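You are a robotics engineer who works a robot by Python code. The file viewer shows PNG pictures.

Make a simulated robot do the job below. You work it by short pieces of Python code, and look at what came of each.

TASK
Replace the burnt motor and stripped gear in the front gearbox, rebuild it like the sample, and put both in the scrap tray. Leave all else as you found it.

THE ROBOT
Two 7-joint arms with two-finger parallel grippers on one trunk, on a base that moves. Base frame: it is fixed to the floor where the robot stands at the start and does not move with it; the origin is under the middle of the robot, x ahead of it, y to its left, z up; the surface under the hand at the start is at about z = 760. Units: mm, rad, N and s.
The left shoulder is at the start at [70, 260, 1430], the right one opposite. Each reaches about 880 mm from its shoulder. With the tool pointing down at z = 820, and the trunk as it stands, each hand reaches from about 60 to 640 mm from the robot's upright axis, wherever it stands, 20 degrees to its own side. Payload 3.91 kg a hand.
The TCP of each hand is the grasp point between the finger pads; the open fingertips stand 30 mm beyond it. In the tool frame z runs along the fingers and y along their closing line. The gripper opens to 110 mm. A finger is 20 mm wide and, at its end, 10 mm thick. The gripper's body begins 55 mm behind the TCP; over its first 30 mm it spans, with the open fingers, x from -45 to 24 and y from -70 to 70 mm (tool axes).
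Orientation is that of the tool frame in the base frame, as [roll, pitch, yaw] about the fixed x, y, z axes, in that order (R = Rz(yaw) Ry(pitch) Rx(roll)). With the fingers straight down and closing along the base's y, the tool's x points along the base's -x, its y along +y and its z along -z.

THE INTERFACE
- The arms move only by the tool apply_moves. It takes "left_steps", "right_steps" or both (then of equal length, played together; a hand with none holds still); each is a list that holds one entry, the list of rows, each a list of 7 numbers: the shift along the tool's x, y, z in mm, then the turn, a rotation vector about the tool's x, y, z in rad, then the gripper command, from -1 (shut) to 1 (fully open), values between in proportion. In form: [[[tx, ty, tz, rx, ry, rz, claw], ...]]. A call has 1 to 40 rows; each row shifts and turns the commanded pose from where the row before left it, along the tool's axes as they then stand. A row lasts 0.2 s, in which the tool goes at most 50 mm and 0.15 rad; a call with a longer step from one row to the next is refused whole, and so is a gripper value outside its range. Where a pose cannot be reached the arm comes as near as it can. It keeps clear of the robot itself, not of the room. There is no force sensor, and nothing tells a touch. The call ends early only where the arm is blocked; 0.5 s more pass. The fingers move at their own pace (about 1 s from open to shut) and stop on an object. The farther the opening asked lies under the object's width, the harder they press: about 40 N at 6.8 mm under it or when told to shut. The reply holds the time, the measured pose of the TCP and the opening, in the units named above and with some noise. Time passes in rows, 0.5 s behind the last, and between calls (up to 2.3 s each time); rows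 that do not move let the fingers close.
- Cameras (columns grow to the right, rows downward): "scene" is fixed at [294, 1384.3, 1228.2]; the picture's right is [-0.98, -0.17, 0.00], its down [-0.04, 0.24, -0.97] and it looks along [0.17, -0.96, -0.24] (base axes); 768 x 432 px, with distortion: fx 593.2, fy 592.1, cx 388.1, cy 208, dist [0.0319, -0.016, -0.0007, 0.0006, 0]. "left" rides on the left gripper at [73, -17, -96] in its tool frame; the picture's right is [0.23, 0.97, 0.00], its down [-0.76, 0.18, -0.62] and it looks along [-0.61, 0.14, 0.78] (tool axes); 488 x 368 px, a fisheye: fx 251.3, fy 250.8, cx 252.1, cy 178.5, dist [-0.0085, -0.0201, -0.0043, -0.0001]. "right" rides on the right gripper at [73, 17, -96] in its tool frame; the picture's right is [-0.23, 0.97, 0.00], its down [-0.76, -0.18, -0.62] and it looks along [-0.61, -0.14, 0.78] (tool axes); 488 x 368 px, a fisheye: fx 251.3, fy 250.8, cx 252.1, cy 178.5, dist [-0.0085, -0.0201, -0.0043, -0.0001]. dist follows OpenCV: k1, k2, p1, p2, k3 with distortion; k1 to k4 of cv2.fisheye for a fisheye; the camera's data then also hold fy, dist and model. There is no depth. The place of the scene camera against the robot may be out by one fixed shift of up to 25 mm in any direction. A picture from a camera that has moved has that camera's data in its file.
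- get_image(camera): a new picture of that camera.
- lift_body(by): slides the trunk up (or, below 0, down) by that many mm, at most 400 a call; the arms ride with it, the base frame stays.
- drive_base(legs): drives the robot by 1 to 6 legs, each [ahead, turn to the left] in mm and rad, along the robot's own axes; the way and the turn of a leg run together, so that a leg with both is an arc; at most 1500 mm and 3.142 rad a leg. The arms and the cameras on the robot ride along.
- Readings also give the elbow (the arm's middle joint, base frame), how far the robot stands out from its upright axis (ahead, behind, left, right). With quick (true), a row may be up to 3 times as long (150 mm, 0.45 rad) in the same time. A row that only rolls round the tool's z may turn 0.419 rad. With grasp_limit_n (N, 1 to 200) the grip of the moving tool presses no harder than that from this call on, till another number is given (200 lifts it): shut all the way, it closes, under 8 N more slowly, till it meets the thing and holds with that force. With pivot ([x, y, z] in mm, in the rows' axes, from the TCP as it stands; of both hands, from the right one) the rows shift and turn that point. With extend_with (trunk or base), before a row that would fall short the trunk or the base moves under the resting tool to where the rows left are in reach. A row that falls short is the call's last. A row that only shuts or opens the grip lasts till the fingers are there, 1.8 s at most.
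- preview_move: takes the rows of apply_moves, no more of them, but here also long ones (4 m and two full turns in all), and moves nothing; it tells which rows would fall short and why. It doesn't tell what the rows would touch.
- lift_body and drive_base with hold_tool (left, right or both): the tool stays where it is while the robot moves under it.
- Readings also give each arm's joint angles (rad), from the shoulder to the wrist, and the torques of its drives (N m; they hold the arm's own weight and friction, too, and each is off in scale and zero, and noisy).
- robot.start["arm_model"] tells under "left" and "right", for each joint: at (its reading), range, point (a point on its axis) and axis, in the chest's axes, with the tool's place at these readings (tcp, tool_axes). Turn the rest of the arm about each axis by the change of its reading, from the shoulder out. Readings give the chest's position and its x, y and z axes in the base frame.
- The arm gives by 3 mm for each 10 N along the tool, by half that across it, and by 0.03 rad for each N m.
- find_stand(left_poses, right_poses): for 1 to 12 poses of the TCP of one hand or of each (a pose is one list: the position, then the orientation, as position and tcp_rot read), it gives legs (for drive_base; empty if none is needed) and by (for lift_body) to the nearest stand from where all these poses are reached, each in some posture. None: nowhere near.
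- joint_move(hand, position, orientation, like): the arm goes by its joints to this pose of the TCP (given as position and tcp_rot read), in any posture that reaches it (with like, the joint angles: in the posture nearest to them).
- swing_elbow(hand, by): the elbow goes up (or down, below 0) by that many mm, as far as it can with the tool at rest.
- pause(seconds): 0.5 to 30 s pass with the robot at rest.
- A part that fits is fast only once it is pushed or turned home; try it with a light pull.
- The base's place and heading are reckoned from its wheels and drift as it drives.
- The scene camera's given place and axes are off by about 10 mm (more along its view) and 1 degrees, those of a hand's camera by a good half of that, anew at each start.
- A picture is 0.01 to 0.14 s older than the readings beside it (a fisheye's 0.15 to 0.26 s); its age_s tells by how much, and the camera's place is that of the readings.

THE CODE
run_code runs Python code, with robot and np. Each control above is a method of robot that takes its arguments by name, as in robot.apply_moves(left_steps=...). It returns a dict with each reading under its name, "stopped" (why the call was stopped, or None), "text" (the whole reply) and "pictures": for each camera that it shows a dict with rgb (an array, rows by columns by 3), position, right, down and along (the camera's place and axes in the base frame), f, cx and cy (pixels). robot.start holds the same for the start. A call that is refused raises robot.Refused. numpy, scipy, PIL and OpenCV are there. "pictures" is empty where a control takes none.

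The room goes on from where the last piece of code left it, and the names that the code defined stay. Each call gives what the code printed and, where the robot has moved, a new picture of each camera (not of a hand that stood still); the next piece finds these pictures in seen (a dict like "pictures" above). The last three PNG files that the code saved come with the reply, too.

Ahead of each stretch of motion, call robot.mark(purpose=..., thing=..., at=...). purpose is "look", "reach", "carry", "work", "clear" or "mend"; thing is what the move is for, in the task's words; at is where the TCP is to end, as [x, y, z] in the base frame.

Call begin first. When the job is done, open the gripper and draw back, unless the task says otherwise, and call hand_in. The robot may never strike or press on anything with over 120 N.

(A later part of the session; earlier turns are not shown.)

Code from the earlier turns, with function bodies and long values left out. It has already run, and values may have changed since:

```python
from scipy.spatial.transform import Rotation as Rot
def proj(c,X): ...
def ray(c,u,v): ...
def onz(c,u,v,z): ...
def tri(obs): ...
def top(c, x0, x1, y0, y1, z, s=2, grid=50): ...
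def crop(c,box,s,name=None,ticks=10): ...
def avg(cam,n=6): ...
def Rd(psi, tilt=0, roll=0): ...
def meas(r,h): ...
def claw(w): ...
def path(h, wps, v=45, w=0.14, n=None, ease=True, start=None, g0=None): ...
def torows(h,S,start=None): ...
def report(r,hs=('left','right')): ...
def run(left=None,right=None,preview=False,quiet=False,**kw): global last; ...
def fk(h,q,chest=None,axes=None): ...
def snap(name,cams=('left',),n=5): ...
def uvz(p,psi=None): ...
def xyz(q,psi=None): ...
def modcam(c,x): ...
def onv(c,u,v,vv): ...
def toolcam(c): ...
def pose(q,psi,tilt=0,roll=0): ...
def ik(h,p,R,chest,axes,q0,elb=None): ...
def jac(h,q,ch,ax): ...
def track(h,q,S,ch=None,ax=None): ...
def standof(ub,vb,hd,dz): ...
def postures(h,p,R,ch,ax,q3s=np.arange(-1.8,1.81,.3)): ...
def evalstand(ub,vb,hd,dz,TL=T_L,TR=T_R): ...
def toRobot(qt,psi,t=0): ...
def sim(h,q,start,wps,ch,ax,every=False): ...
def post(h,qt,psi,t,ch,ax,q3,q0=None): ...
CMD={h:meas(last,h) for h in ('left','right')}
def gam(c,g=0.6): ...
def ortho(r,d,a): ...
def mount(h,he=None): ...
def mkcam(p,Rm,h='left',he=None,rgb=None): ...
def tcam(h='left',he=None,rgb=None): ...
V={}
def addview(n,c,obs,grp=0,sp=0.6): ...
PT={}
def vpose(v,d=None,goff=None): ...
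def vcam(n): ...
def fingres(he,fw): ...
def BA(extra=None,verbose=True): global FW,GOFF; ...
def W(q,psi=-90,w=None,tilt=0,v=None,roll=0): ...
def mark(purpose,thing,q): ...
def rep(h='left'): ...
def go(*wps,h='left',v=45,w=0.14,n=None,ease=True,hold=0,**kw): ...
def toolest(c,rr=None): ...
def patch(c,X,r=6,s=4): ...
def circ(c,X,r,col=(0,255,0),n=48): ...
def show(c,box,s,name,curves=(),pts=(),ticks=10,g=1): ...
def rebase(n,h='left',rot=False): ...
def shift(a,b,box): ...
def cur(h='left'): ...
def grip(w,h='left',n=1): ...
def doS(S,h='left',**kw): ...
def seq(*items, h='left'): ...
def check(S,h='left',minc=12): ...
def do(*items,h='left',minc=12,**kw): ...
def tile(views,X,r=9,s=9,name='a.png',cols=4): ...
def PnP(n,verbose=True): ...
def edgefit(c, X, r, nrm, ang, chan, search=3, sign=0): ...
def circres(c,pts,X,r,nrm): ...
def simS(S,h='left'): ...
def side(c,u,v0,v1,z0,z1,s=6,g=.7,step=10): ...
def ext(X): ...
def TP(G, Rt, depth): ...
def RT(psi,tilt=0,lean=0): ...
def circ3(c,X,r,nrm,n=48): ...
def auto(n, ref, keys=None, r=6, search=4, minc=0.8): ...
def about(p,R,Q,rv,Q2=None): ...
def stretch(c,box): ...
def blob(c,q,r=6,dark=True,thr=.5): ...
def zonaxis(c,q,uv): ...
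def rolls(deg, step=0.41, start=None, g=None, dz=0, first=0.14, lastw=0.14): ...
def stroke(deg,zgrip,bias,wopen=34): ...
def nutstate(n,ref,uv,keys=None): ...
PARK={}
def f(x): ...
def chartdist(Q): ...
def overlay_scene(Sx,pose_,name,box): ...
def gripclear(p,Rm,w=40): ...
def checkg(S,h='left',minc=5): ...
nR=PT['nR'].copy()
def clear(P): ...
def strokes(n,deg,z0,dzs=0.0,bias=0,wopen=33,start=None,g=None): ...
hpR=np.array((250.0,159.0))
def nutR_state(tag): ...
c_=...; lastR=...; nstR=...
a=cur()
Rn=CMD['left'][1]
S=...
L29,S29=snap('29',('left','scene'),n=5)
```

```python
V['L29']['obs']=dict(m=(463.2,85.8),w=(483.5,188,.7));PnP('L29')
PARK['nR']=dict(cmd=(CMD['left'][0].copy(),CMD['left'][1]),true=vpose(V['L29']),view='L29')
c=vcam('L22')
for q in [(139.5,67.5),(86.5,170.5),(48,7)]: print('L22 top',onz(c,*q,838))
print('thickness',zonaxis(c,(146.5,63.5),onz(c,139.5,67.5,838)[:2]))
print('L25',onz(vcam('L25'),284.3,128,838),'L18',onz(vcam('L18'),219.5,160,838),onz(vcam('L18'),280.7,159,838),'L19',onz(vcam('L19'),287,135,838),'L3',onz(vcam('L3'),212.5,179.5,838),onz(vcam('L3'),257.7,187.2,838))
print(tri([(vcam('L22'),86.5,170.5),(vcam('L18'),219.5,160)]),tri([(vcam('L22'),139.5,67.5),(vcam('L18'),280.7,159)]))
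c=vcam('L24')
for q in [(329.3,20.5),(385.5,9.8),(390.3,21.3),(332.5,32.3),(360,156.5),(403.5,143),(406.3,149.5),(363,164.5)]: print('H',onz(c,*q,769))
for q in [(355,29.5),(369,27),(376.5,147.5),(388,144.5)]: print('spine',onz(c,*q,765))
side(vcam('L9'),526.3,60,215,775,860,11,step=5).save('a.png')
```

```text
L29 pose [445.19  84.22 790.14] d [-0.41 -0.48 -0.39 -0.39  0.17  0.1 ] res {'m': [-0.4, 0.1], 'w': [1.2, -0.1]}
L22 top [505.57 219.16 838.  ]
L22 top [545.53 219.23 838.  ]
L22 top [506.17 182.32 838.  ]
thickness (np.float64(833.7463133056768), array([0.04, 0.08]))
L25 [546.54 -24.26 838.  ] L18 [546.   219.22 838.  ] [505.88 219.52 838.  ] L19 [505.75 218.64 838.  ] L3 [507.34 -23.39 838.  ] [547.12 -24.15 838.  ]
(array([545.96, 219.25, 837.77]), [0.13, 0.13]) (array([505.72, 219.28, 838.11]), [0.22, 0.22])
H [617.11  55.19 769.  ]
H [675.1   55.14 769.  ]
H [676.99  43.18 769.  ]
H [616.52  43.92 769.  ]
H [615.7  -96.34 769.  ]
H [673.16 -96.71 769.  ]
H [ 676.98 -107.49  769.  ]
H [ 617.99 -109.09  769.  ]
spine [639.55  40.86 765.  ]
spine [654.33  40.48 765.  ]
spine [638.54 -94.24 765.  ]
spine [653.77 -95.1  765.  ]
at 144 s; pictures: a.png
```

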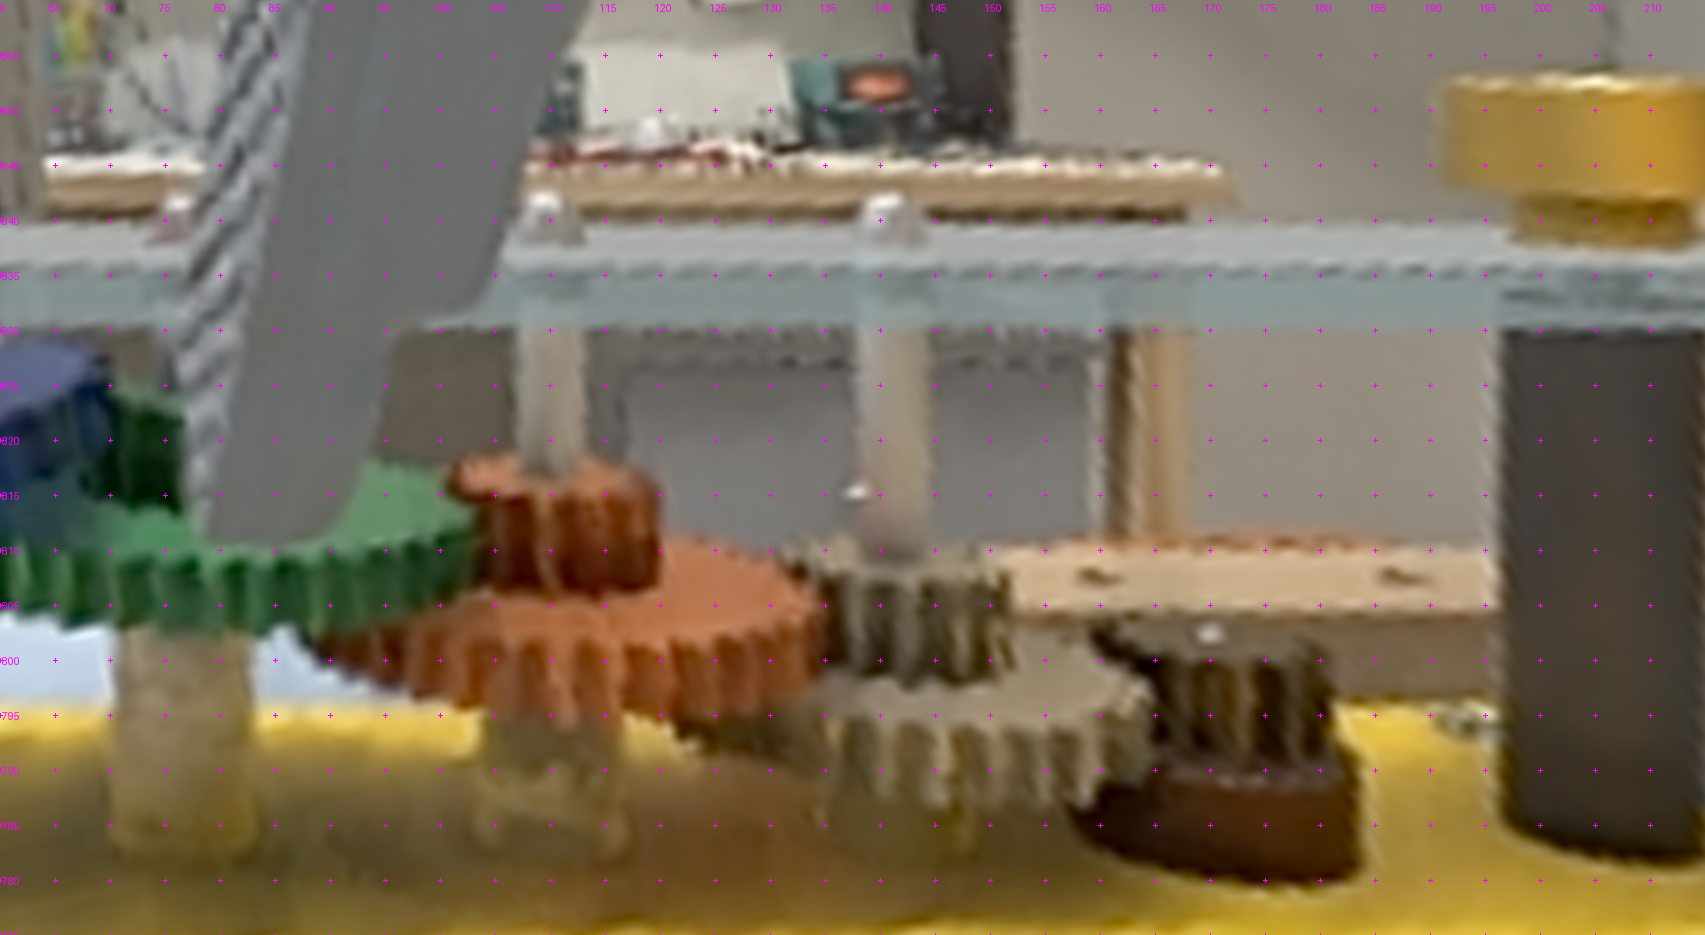

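```python
a=cur()
mark('clear','right thumb nut',a+[0,0,60])
S=seq(('g',38),('m',[W(a+[0,0,70],-90,40,v=32),W((465,88,888),-90,50),W((526.2,97.5,888),-89.8,56)],dict(v=32)))
S+=path('left',[W((526.2,97.5,861.5),-89.8,52)],v=9,ease=False,start=S[-1][:2],g0=S[-1][2]);S+=[S[-1]]
mark('reach','clear cover plate',(526.2,97.5,861.5))
check(S);doS(S)
L30,=snap('30',n=6)
addview('L30',L30,{},sp=1.5);c=vcam('L30')
pl=[np.array([u,v,838]) for u in (506.2,546.2) for v in np.linspace(-24,219,40)]
show(c,(130,0,420,250),5,'a.png',[proj(c,np.array(pl))],PT,g=.8)
```

```text
l cmd [526.2  97.5 861.5] err [ 2.81 -0.05 -2.3 ] fkerr [ 0.23  2.39 -3.17] rot [ 0.03  0.25 -0.11] w 52.5 q [0.33, 1.1, -1.56, 2.08, -0.57, -0.89, 1.0] tq [3.64, 6.31, 2.96, 6.89, 0.22, -0.03, 0.03] t 147.2
at 147 s; pictures: scene, left, a.png
```

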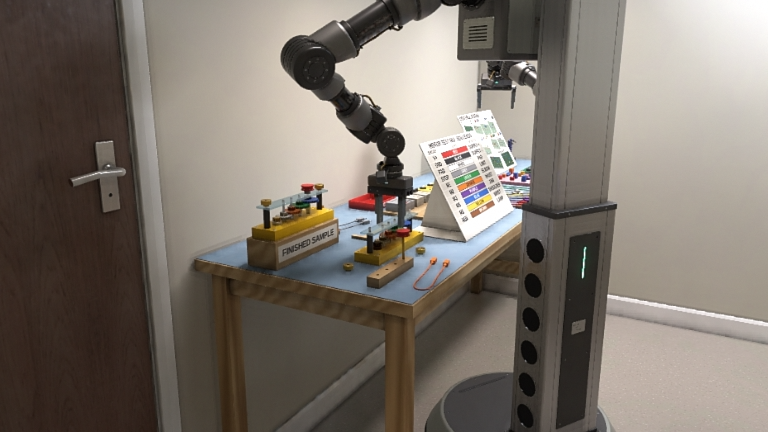

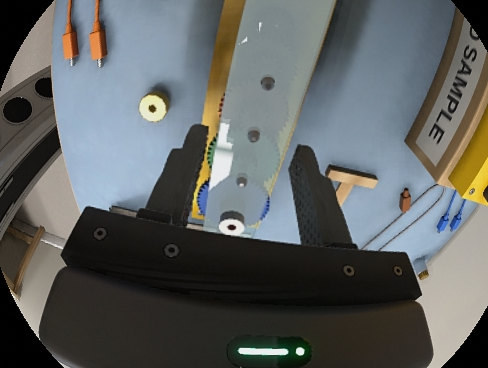

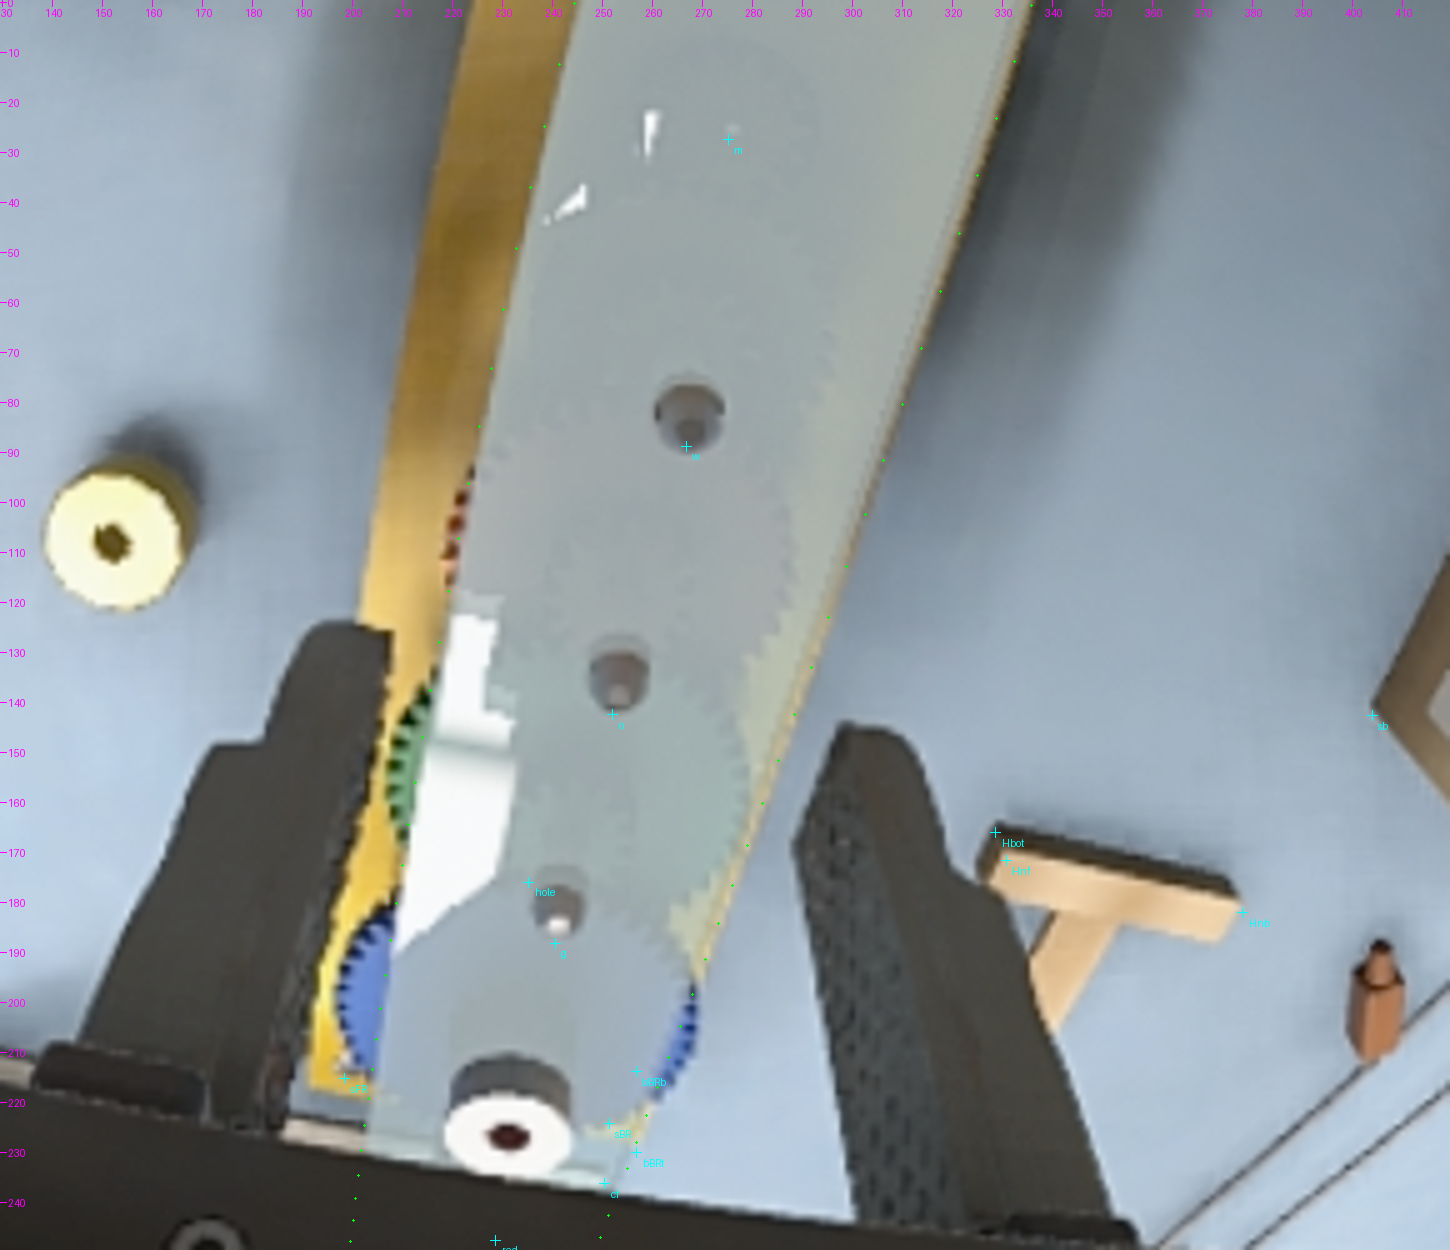

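```python
V['L30']['obs']=dict(w=(267.3,85.2),o=(253,138.3),g=(241,184.3),m=(275.9,25.2,.6),Hbot=(328.5,163.7),Hnf=(330.5,169.2),Hnb=(378,179.5),sb=(403.6,140.8))
p,R=PnP('L30');print(np.degrees((Rot.from_matrix(R)*Rd(-89.8).inv()).as_rotvec()))
print('collar',onz(vcam('L30'),231,226.7,846),'nutR',onz(vcam('L30'),151.8,108,775))
rebase('L30',rot=True)
do(('m',[W((526.2,97.5,860.5),-89.8,47)],dict(v=3,ease=False)),('g',0))
L31,=snap('31',n=6);addview('L31',L31,{},sp=1.5);auto('L31','L30',search=5);p,R=PnP('L31');print(np.degrees((Rot.from_matrix(R)*Rd(-89.8).inv()).as_rotvec()))
c=vcam('L31');show(c,(130,0,420,250),5,'a.png',[proj(c,np.array(pl))],PT,g=.8)
```

```text
L30 pose [527.55  97.42 860.71] d [-0.07 -1.29  2.26 -0.29 -0.23  0.44] res {'w': [0.1, -0.2], 'o': [-0.2, 0.1], 'g': [0.2, -0.0], 'm': [-0.4, 0.2], 'Hbot': [0.2, -0.0], 'Hnf': [0.2, 0.1], 'Hnb': [-0.1, 0.3], 'sb': [-0.1, -0.2]}
[ 0.02  0.27 -0.12]
collar [526.52  40.66 846.  ] nutR [445.21  85.23 775.  ]
rebase by [ 1.35 -0.08 -0.79] [ 0.02  0.27 -0.12]
l cmd [526.2  97.5 860.5] err [ 0.81 -0.69 -2.  ] fkerr [-1.82  1.36 -1.94] rot [-0.05 -0.49 -0.07] w 39.0 q [0.32, 1.1, -1.56, 2.08, -0.55, -0.92, 0.98] tq [2.97, 7.02, 2.75, 7.07, 0.2, 0.19, 0.16] t 148.4
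L31 pose [526.05  97.5  858.47] d [ 0.52 -0.28 -0.03 -1.92 -0.   -1.11] res {'w': [0.4, -0.9], 'g': [0.2, 0.0], 'm': [-1.1, 0.6], 'Hbot': [-0.1, 0.2], 'Hnf': [-0.0, 0.3], 'Hnb': [-0.2, 0.5], 'sb': [-0.2, -0.0]}
[-0.15 -0.37 -0.18]
at 148 s; pictures: scene, left, a.png
```

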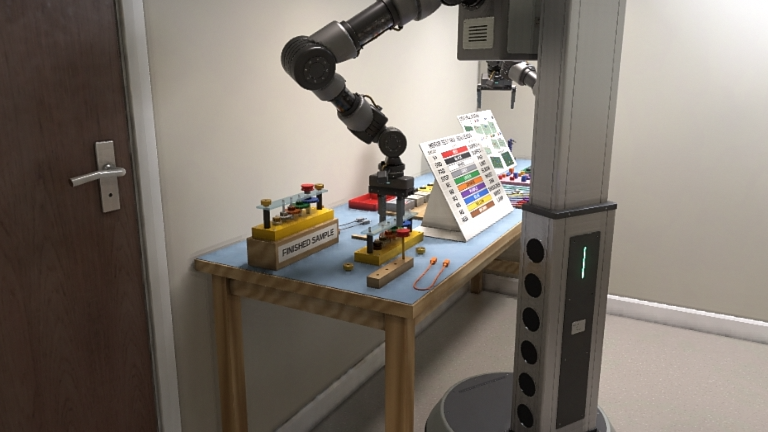

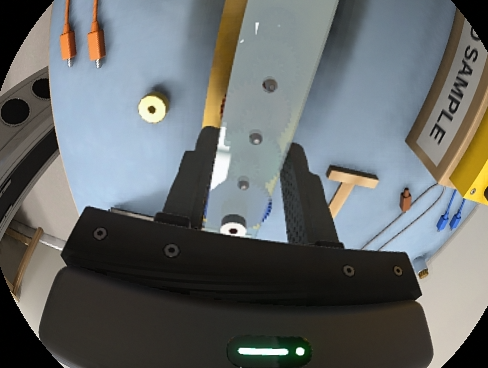

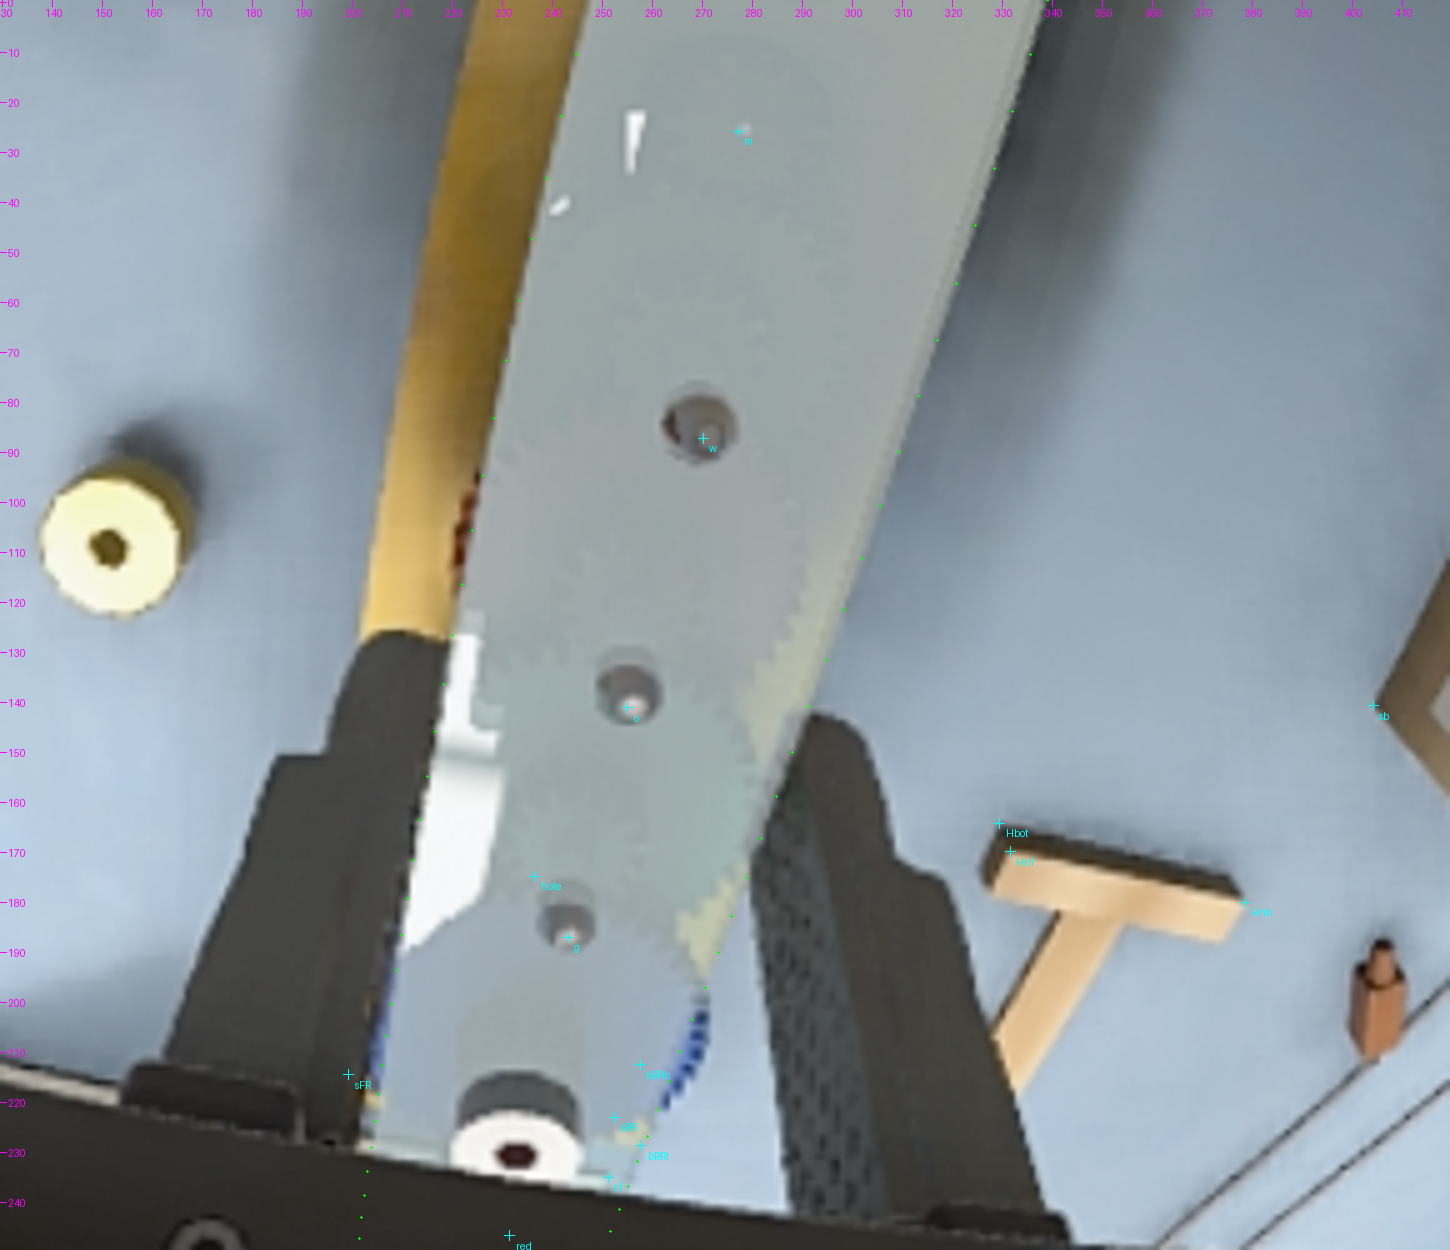

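```python
print({k:np.round(v,1).tolist() for k,v in PT.items()})
print(list(V.keys()))
c,s=snap('L32',('left','scene'))
show(c,(0,0,488,368),2,'a.png')
crop(s,(200,100,620,400),3,'b.png')
```

```text
{'Hfb': [674.8, -103.6, 773.5], 'Hff': [618.3, -111.1, 766.7], 'Hnb': [675.2, 56.2, 769.8], 'Hnf': [616.7, 55.3, 768.9], 'g': [526.4, 76.8, 841.3], 'h1': [430.8, 207.2, 782.3], 'h2': [430.7, 249.2, 782.4], 'h3': [430.5, 291.3, 782.4], 'h4': [430.2, 333.6, 782.3], 'nL': [525.9, 206.5, 852.8], 'nR': [526.4, -11.6, 852.9], 'o': [526.1, 110.1, 841.2], 'red': [526.4, 40.5, 860.9], 'sBR': [554.4, -18.6, 784.6], 'sFL': [498.0, 212.9, 784.6], 'sFR': [498.3, -18.6, 784.6], 'w': [526.2, 141.5, 841.3], 'cf': [564.0, -67.4, 761.6], 'Hbot': [616.9, 55.4, 759.5], 'sb': [687.8, 104.4, 759.4], 'sBL': [554.2, 213.0, 784.6], 'hole': [526.4, 40.4, 783.8], 'bBRb': [562.6, -27.6, 759.4], 'bBRt': [562.5, -27.6, 783.8], 'bBLb': [562.2, 222.0, 759.6], 'bBLt': [562.2, 221.9, 783.7], 'm': [526.0, 170.0, 802.2], 'tL': [526.0, 206.3, 850.1]}
['L0', 'L1', 'L2', 'L3', 'L4', 'L5', 'L6', 'L7', 'L8', 'L9', 'L10', 'L11', 'L12', 'L13', 'L14', 'L15', 'L16', 'L18', 'L19', 'L20', 'L21', 'L21_0', 'L21_1', 'L21_2', 'L22', 'L24', 'L25', 'L26', 'L26_0', 'L26_1', 'L26_2', 'L27_0', 'L27_1', 'L28_0', 'L29', 'L30', 'L31']
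at 148 s; pictures: a.png, b.png
```

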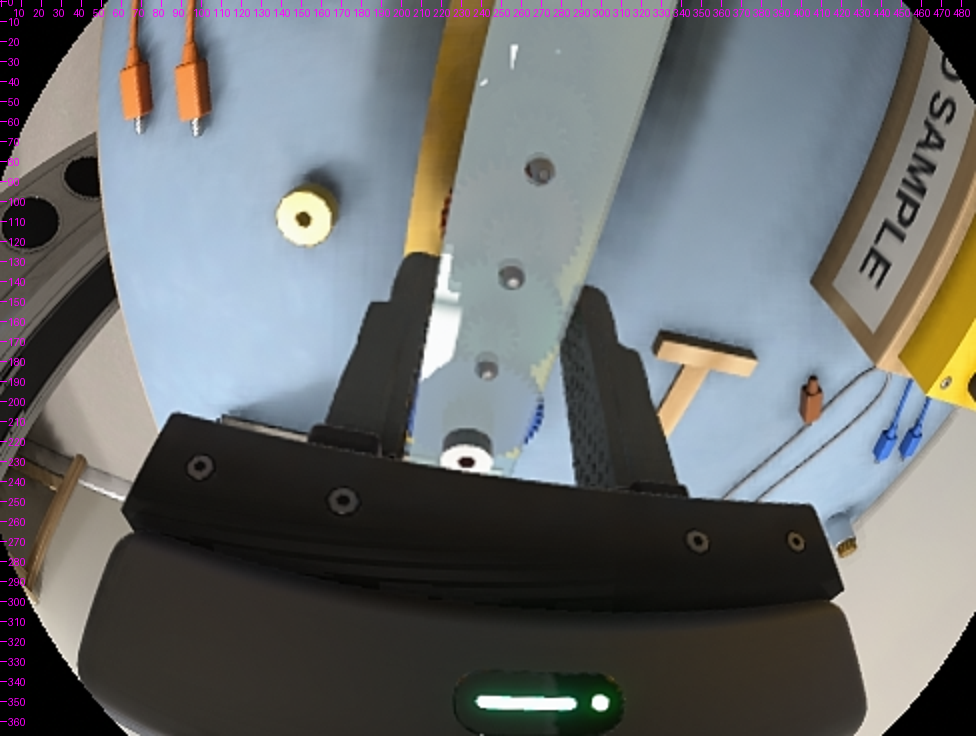

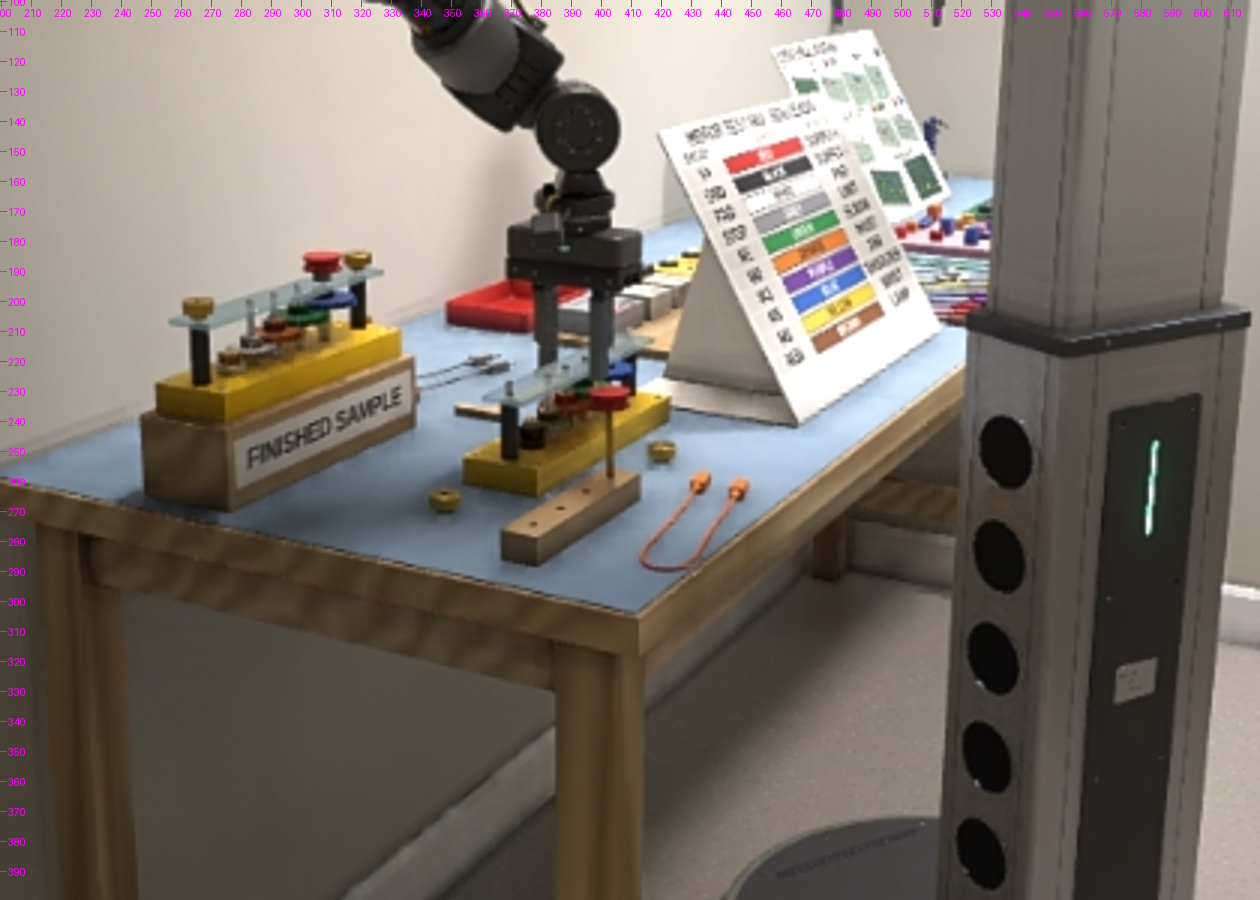

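```python
print(V['L31']['obs'])
print(V['L30']['obs'])
S=seq(('m',[W((526.2,97.5,886),-89.8)],dict(v=5)),('m',[W((600,60,890),-89.8),W((646.5,-27,850),-89.8),W((646.5,-27,794),-89.8)],dict(v=25)))
simS(S[::2]);checkg(S)
```

```text
{'w': (269.8002861274299, 87.99124917991898), 'g': (242.90523682317567, 186.95090664471658), 'm': (278.33688395855694, 25.152268437729077, 0.6), 'Hbot': (329.5397462524519, 164.020408207494), 'Hnf': (331.5719009378714, 169.5337141292634), 'Hnb': (378.74183887831185, 179.45301085870312), 'sb': (404.302600483915, 140.64692954493694)}
{'w': (267.3, 85.2), 'o': (253, 138.3), 'g': (241, 184.3), 'm': (275.9, 25.2, 0.6), 'Hbot': (328.5, 163.7), 'Hnf': (330.5, 169.2), 'Hnb': (378, 179.5), 'sb': (403.6, 140.8)}
tcp [526.  98. 863.] cam [509. 177. 963.] [0.34, 1.1, -1.56, 2.09, -0.59, -0.91, 1.02] j5 [ 578.  130. 1100.] elb [ 623.  309. 1244.] 0.0 116
tcp [526.  98. 871.] cam [509. 177. 971.] [0.35, 1.11, -1.56, 2.12, -0.62, -0.92, 1.05] j5 [ 579.  128. 1108.] elb [ 625.  311. 1248.] 0.2 118
tcp [526.  98. 880.] cam [509. 177. 980.] [0.36, 1.12, -1.55, 2.15, -0.66, -0.92, 1.09] j5 [ 581.  126. 1116.] elb [ 627.  312. 1252.] 0.0 120
tcp [526.  98. 886.] cam [509. 177. 986.] [0.37, 1.13, -1.55, 2.17, -0.68, -0.93, 1.11] j5 [ 582.  125. 1122.] elb [ 629.  312. 1255.] 0.1 121
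tcp [559.  81. 888.] cam [542. 161. 988.] [0.46, 1.1, -1.53, 2.13, -0.83, -0.86, 1.21] j5 [ 614.  102. 1129.] elb [ 644.  297. 1254.] 0.0 109
tcp [601.  58. 889.] cam [584. 137. 989.] [0.57, 1.06, -1.49, 2.06, -0.96, -0.76, 1.27] j5 [ 652.   73. 1135.] elb [ 662.  276. 1253.] 0.0 102
tcp [623.  17. 870.] cam [605.  97. 970.] [0.62, 0.94, -1.48, 1.93, -1.02, -0.73, 1.29] j5 [ 672.   32. 1118.] elb [ 673.  237. 1231.] 0.0 79
tcp [644. -23. 852.] cam [627.  57. 952.] [0.66, 0.83, -1.47, 1.79, -1.04, -0.69, 1.28] j5 [ 691.   -8. 1102.] elb [ 681.  198. 1212.] 0.0 73
tcp [646. -27. 806.] cam [629.  53. 906.] [0.6, 0.77, -1.49, 1.62, -0.89, -0.66, 1.12] j5 [ 689.   -6. 1057.] elb [ 669.  185. 1191.] 0.0 76
gripper-chart clearance 82.0
at 148 s; pictures: none, as the robot has not moved
```

```python
mark('carry','cover plate of the front gearbox',(646.5,-27,794))
do(('m',[W((526.2,97.5,868),-89.8,v=2.5),W((526.2,97.5,886),-89.8,v=6)]),('h',1))
c,s=snap('L33',('left','scene'))
addview('L33',c,{},sp=1.5);print(auto('L33','L31',['Hbot','Hnf','Hnb','sb'],search=6));PnP('L33')
show(c,(0,0,488,368),2,'a.png',pts={k:PT[k] for k in 'wog'})
crop(s,(340,180,440,280),9,'b.png',5)
```

```text
l cmd [526.2  97.5 886. ] err [ 1.16 -0.79 -0.6 ] fkerr [-0.26  1.13 -0.9 ] rot [-0.18 -0.57  0.19] w 39.0 q [0.35, 1.13, -1.55, 2.17, -0.65, -0.94, 1.08] tq [4.99, 6.87, 3.46, 7.01, 0.05, 0.01, 0.11] t 150.1
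{'Hbot': (323.1916232787052, 150.4569742334725), 'Hnf': (325.0963137179118, 155.7465089470017), 'Hnb': (370.20219581641055, 166.0734931620141), 'sb': (393.69181249831496, 129.49982245645953)}
L33 pose [526.02  97.32 883.9 ] d [-0.56 -0.54 -1.24 -0.16  0.37  0.03] res {'Hbot': [0.2, 0.3], 'Hnf': [0.2, -0.2], 'Hnb': [-0.2, 0.1], 'sb': [-0.3, -0.2]}
at 150 s; pictures: scene, left, a.png, b.png
```

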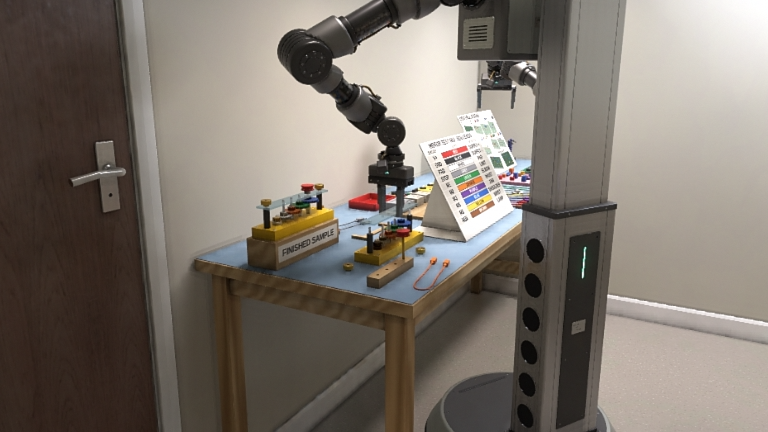

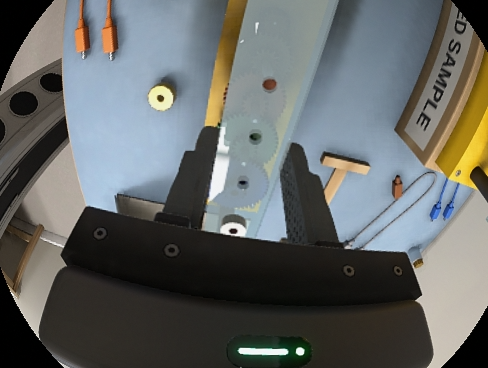

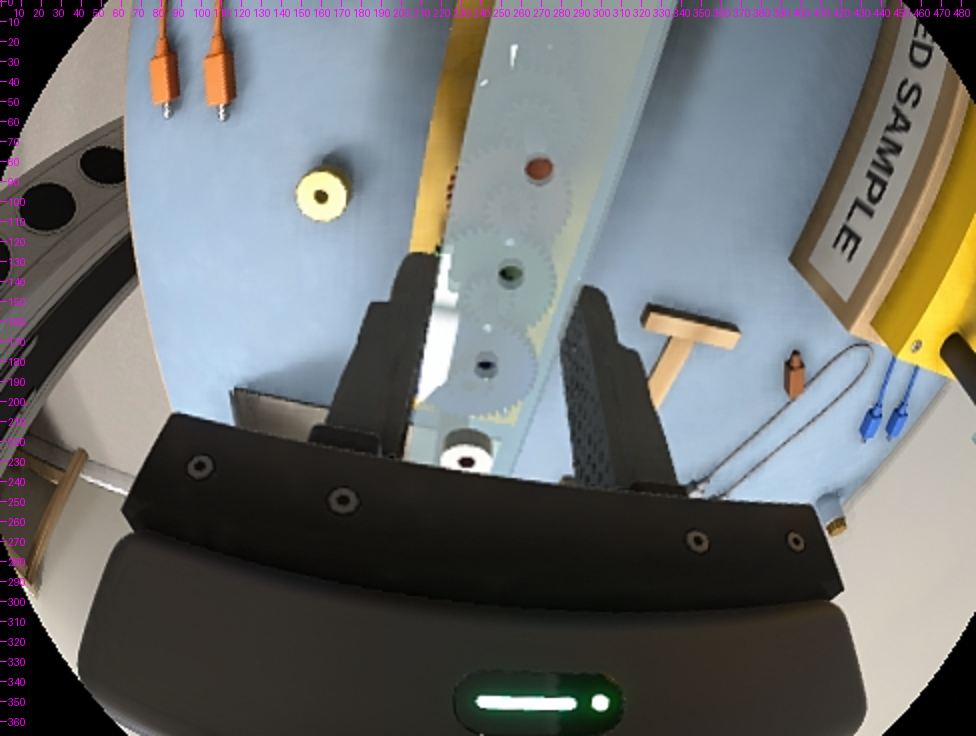

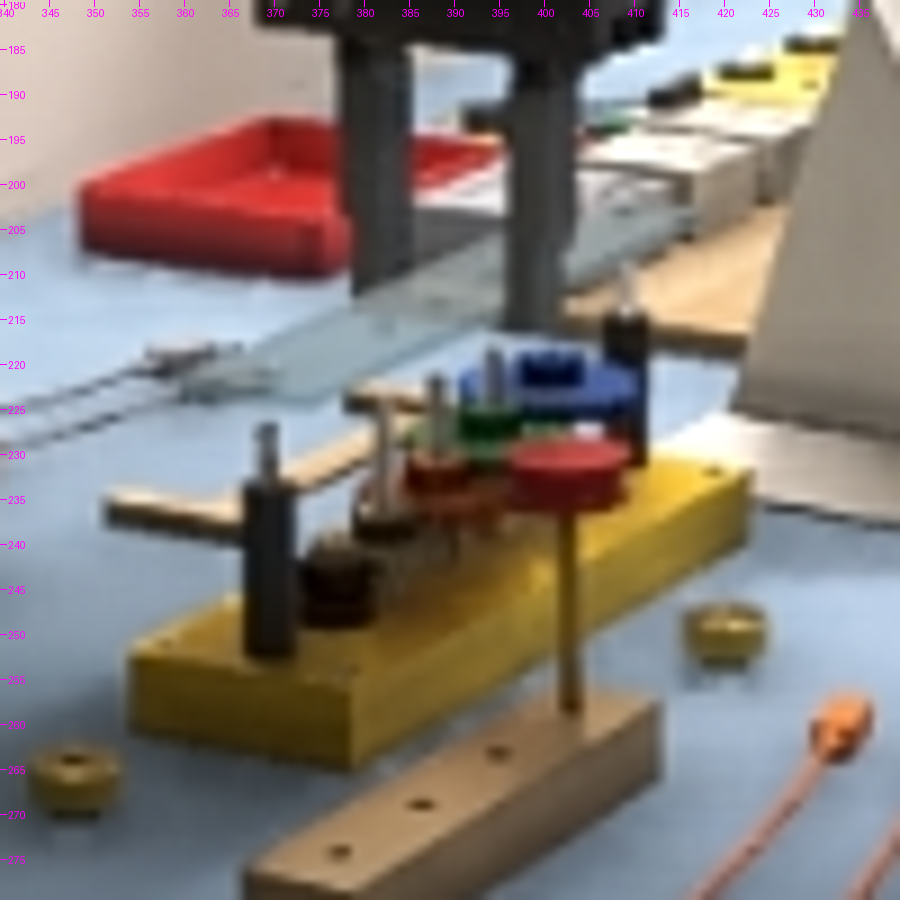

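```python
do(('m',[W((590,78,888),-89.8),W((640,-12,850),-89.8),W((646.5,-27,822),-89.8,v=20),W((646.5,-27,801),-89.8,v=10)],dict(v=26)),('h',1))
c,s=snap('L34',('left','scene'))
addview('L34',c,{},sp=1.5);print(auto('L34','L33',['Hbot','Hnf','Hnb','sb'],search=6))
show(c,(0,0,488,368),2,'a.png',pts=PT)
crop(s,(330,180,430,280),9,'b.png',5)
```

```text
l cmd [646.5 -27.  801. ] err [ 0.65 -0.02  0.  ] fkerr [-0.78  2.91 -0.34] rot [-0.03 -0.3   0.16] w 39.0 q [0.59, 0.77, -1.49, 1.6, -0.87, -0.67, 1.1] tq [12.21, 3.56, 6.95, 5.22, 0.2, -0.02, 0.02] t 153.0
{}
at 153 s; pictures: scene, left, a.png, b.png
```

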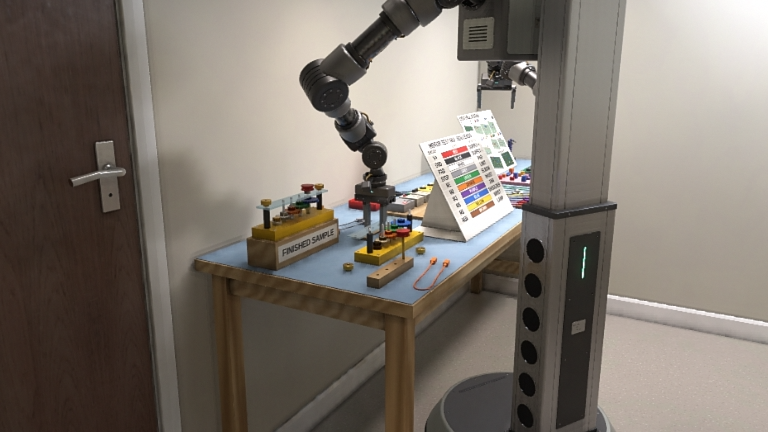

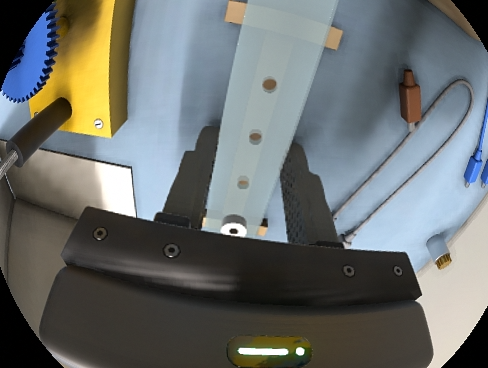

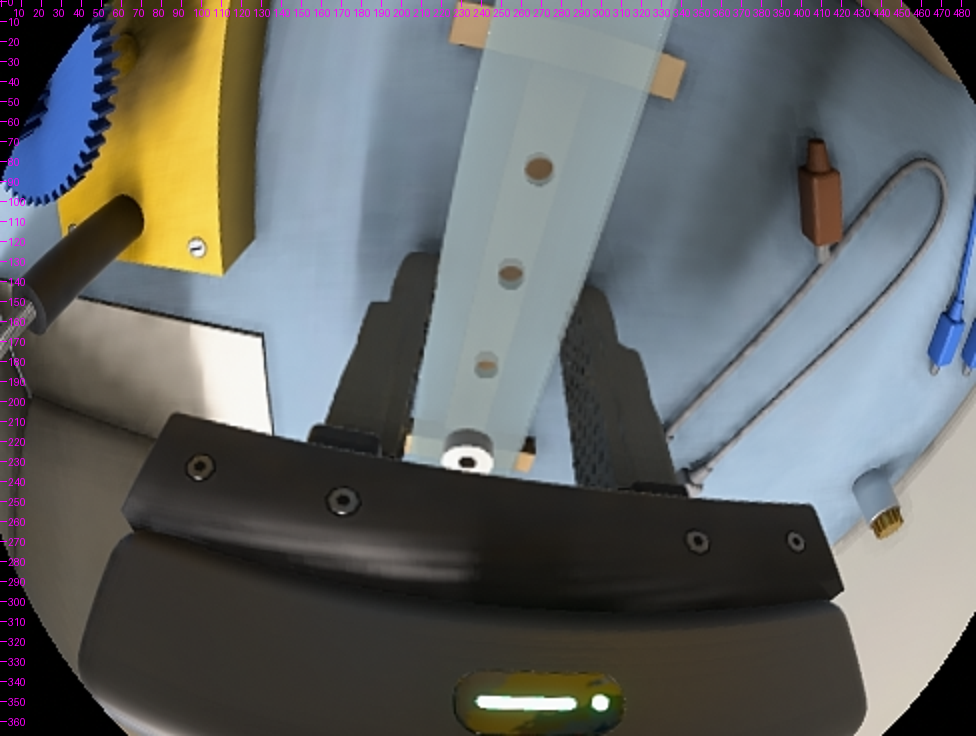

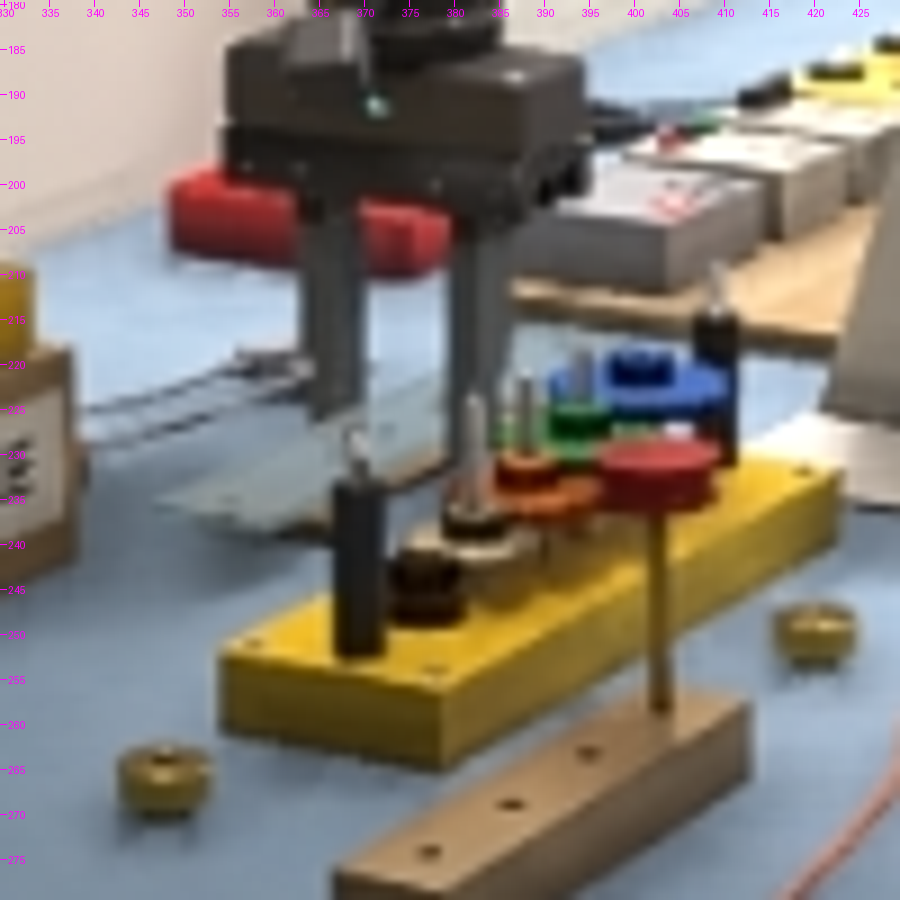

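```python
c=V['L34']['c']
show(vcam('L34'),(80,100,150,180),11,'a.png',pts=PT,ticks=5)
show(vcam('L34'),(215,0,355,60),8,'b.png',pts=PT,ticks=5)
show(vcam('L34'),(415,220,470,280),14,'c.png',ticks=5)
```

```text
at 153 s; pictures: a.png, b.png, c.png
```

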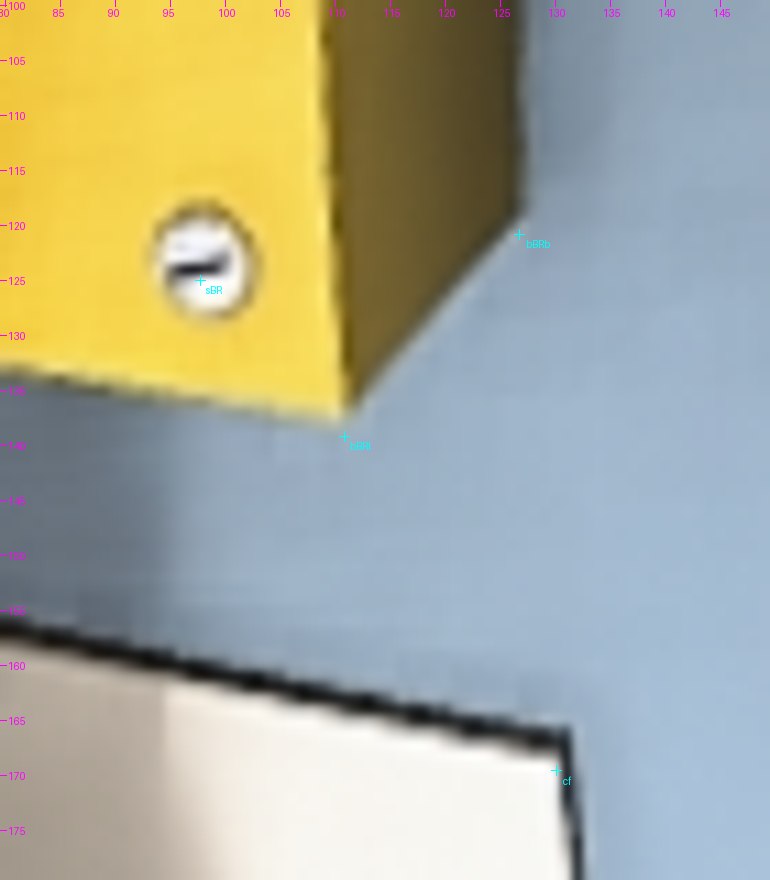

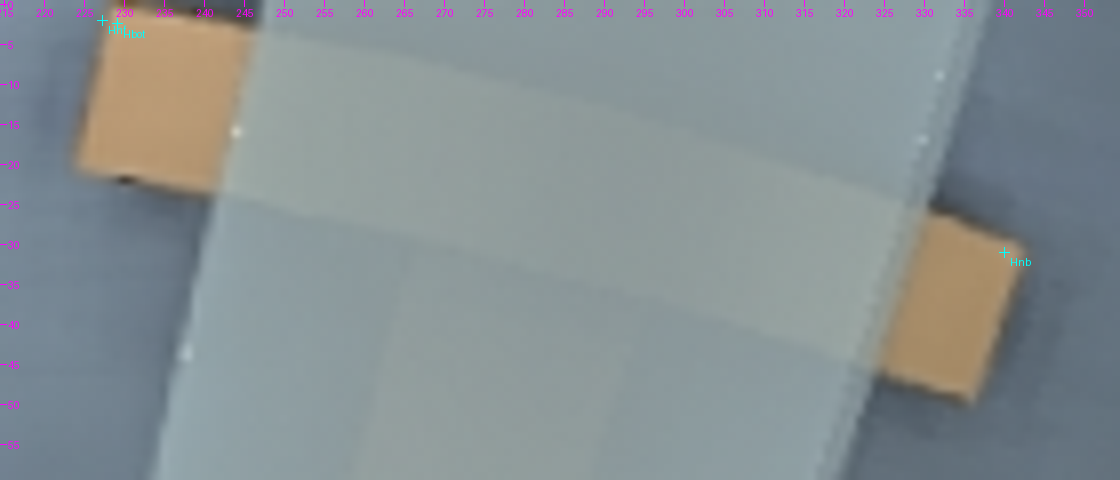

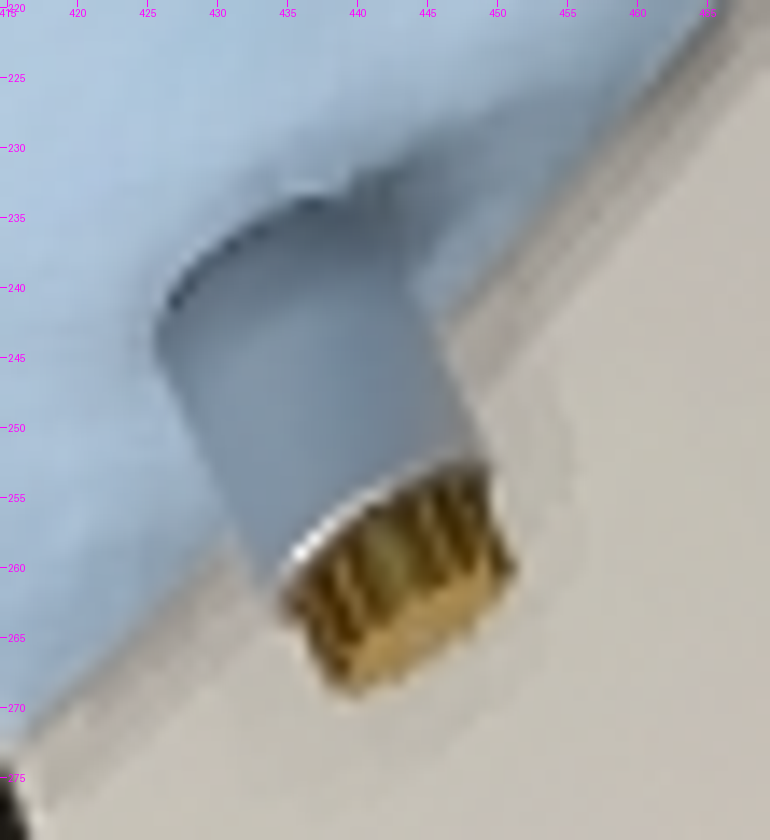

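```python
V['L34']['obs']={'sBR':(97.9,123.2),'bBRt':(111.0,137.5),'bBRb':(127.3,118.8),'cf':(131.0,167,.8),'Hnb':(342.3,30.2,.6)}
PnP('L34')
c=vcam('L34')
# spare motor: fit cylinder
for q in [(434,240.5)]: print('base centre',onz(c,*q,760))
ims=[]
X=onz(c,434.3,240,760);print(X,zonaxis(c,(445.2,264.5),X[:2]),zonaxis(c,(441,257.5),X[:2]))
show(c,(415,220,470,280),14,'c.png',[circ(c,X,12),circ(c,X+[0,0,26],12),circ(c,X+[0,0,37],10.5)],ticks=5)
```

```text
L34 pose [646.17 -26.56 800.22] d [-0.51 -1.3  -0.23 -0.51  0.28  1.29] res {'sBR': [0.2, -0.1], 'bBRt': [0.2, -0.1], 'bBRb': [-0.0, 0.4], 'cf': [-0.6, 1.4], 'Hnb': [-0.3, -0.8]}
base centre [ 894.92 -101.74  760.  ]
[ 894.57 -100.79  760.  ] (np.float64(797.7748127274881), array([-0.28, -0.49])) (np.float64(786.3354402348452), array([-0.93, -1.59]))
at 153 s; pictures: c.png
```

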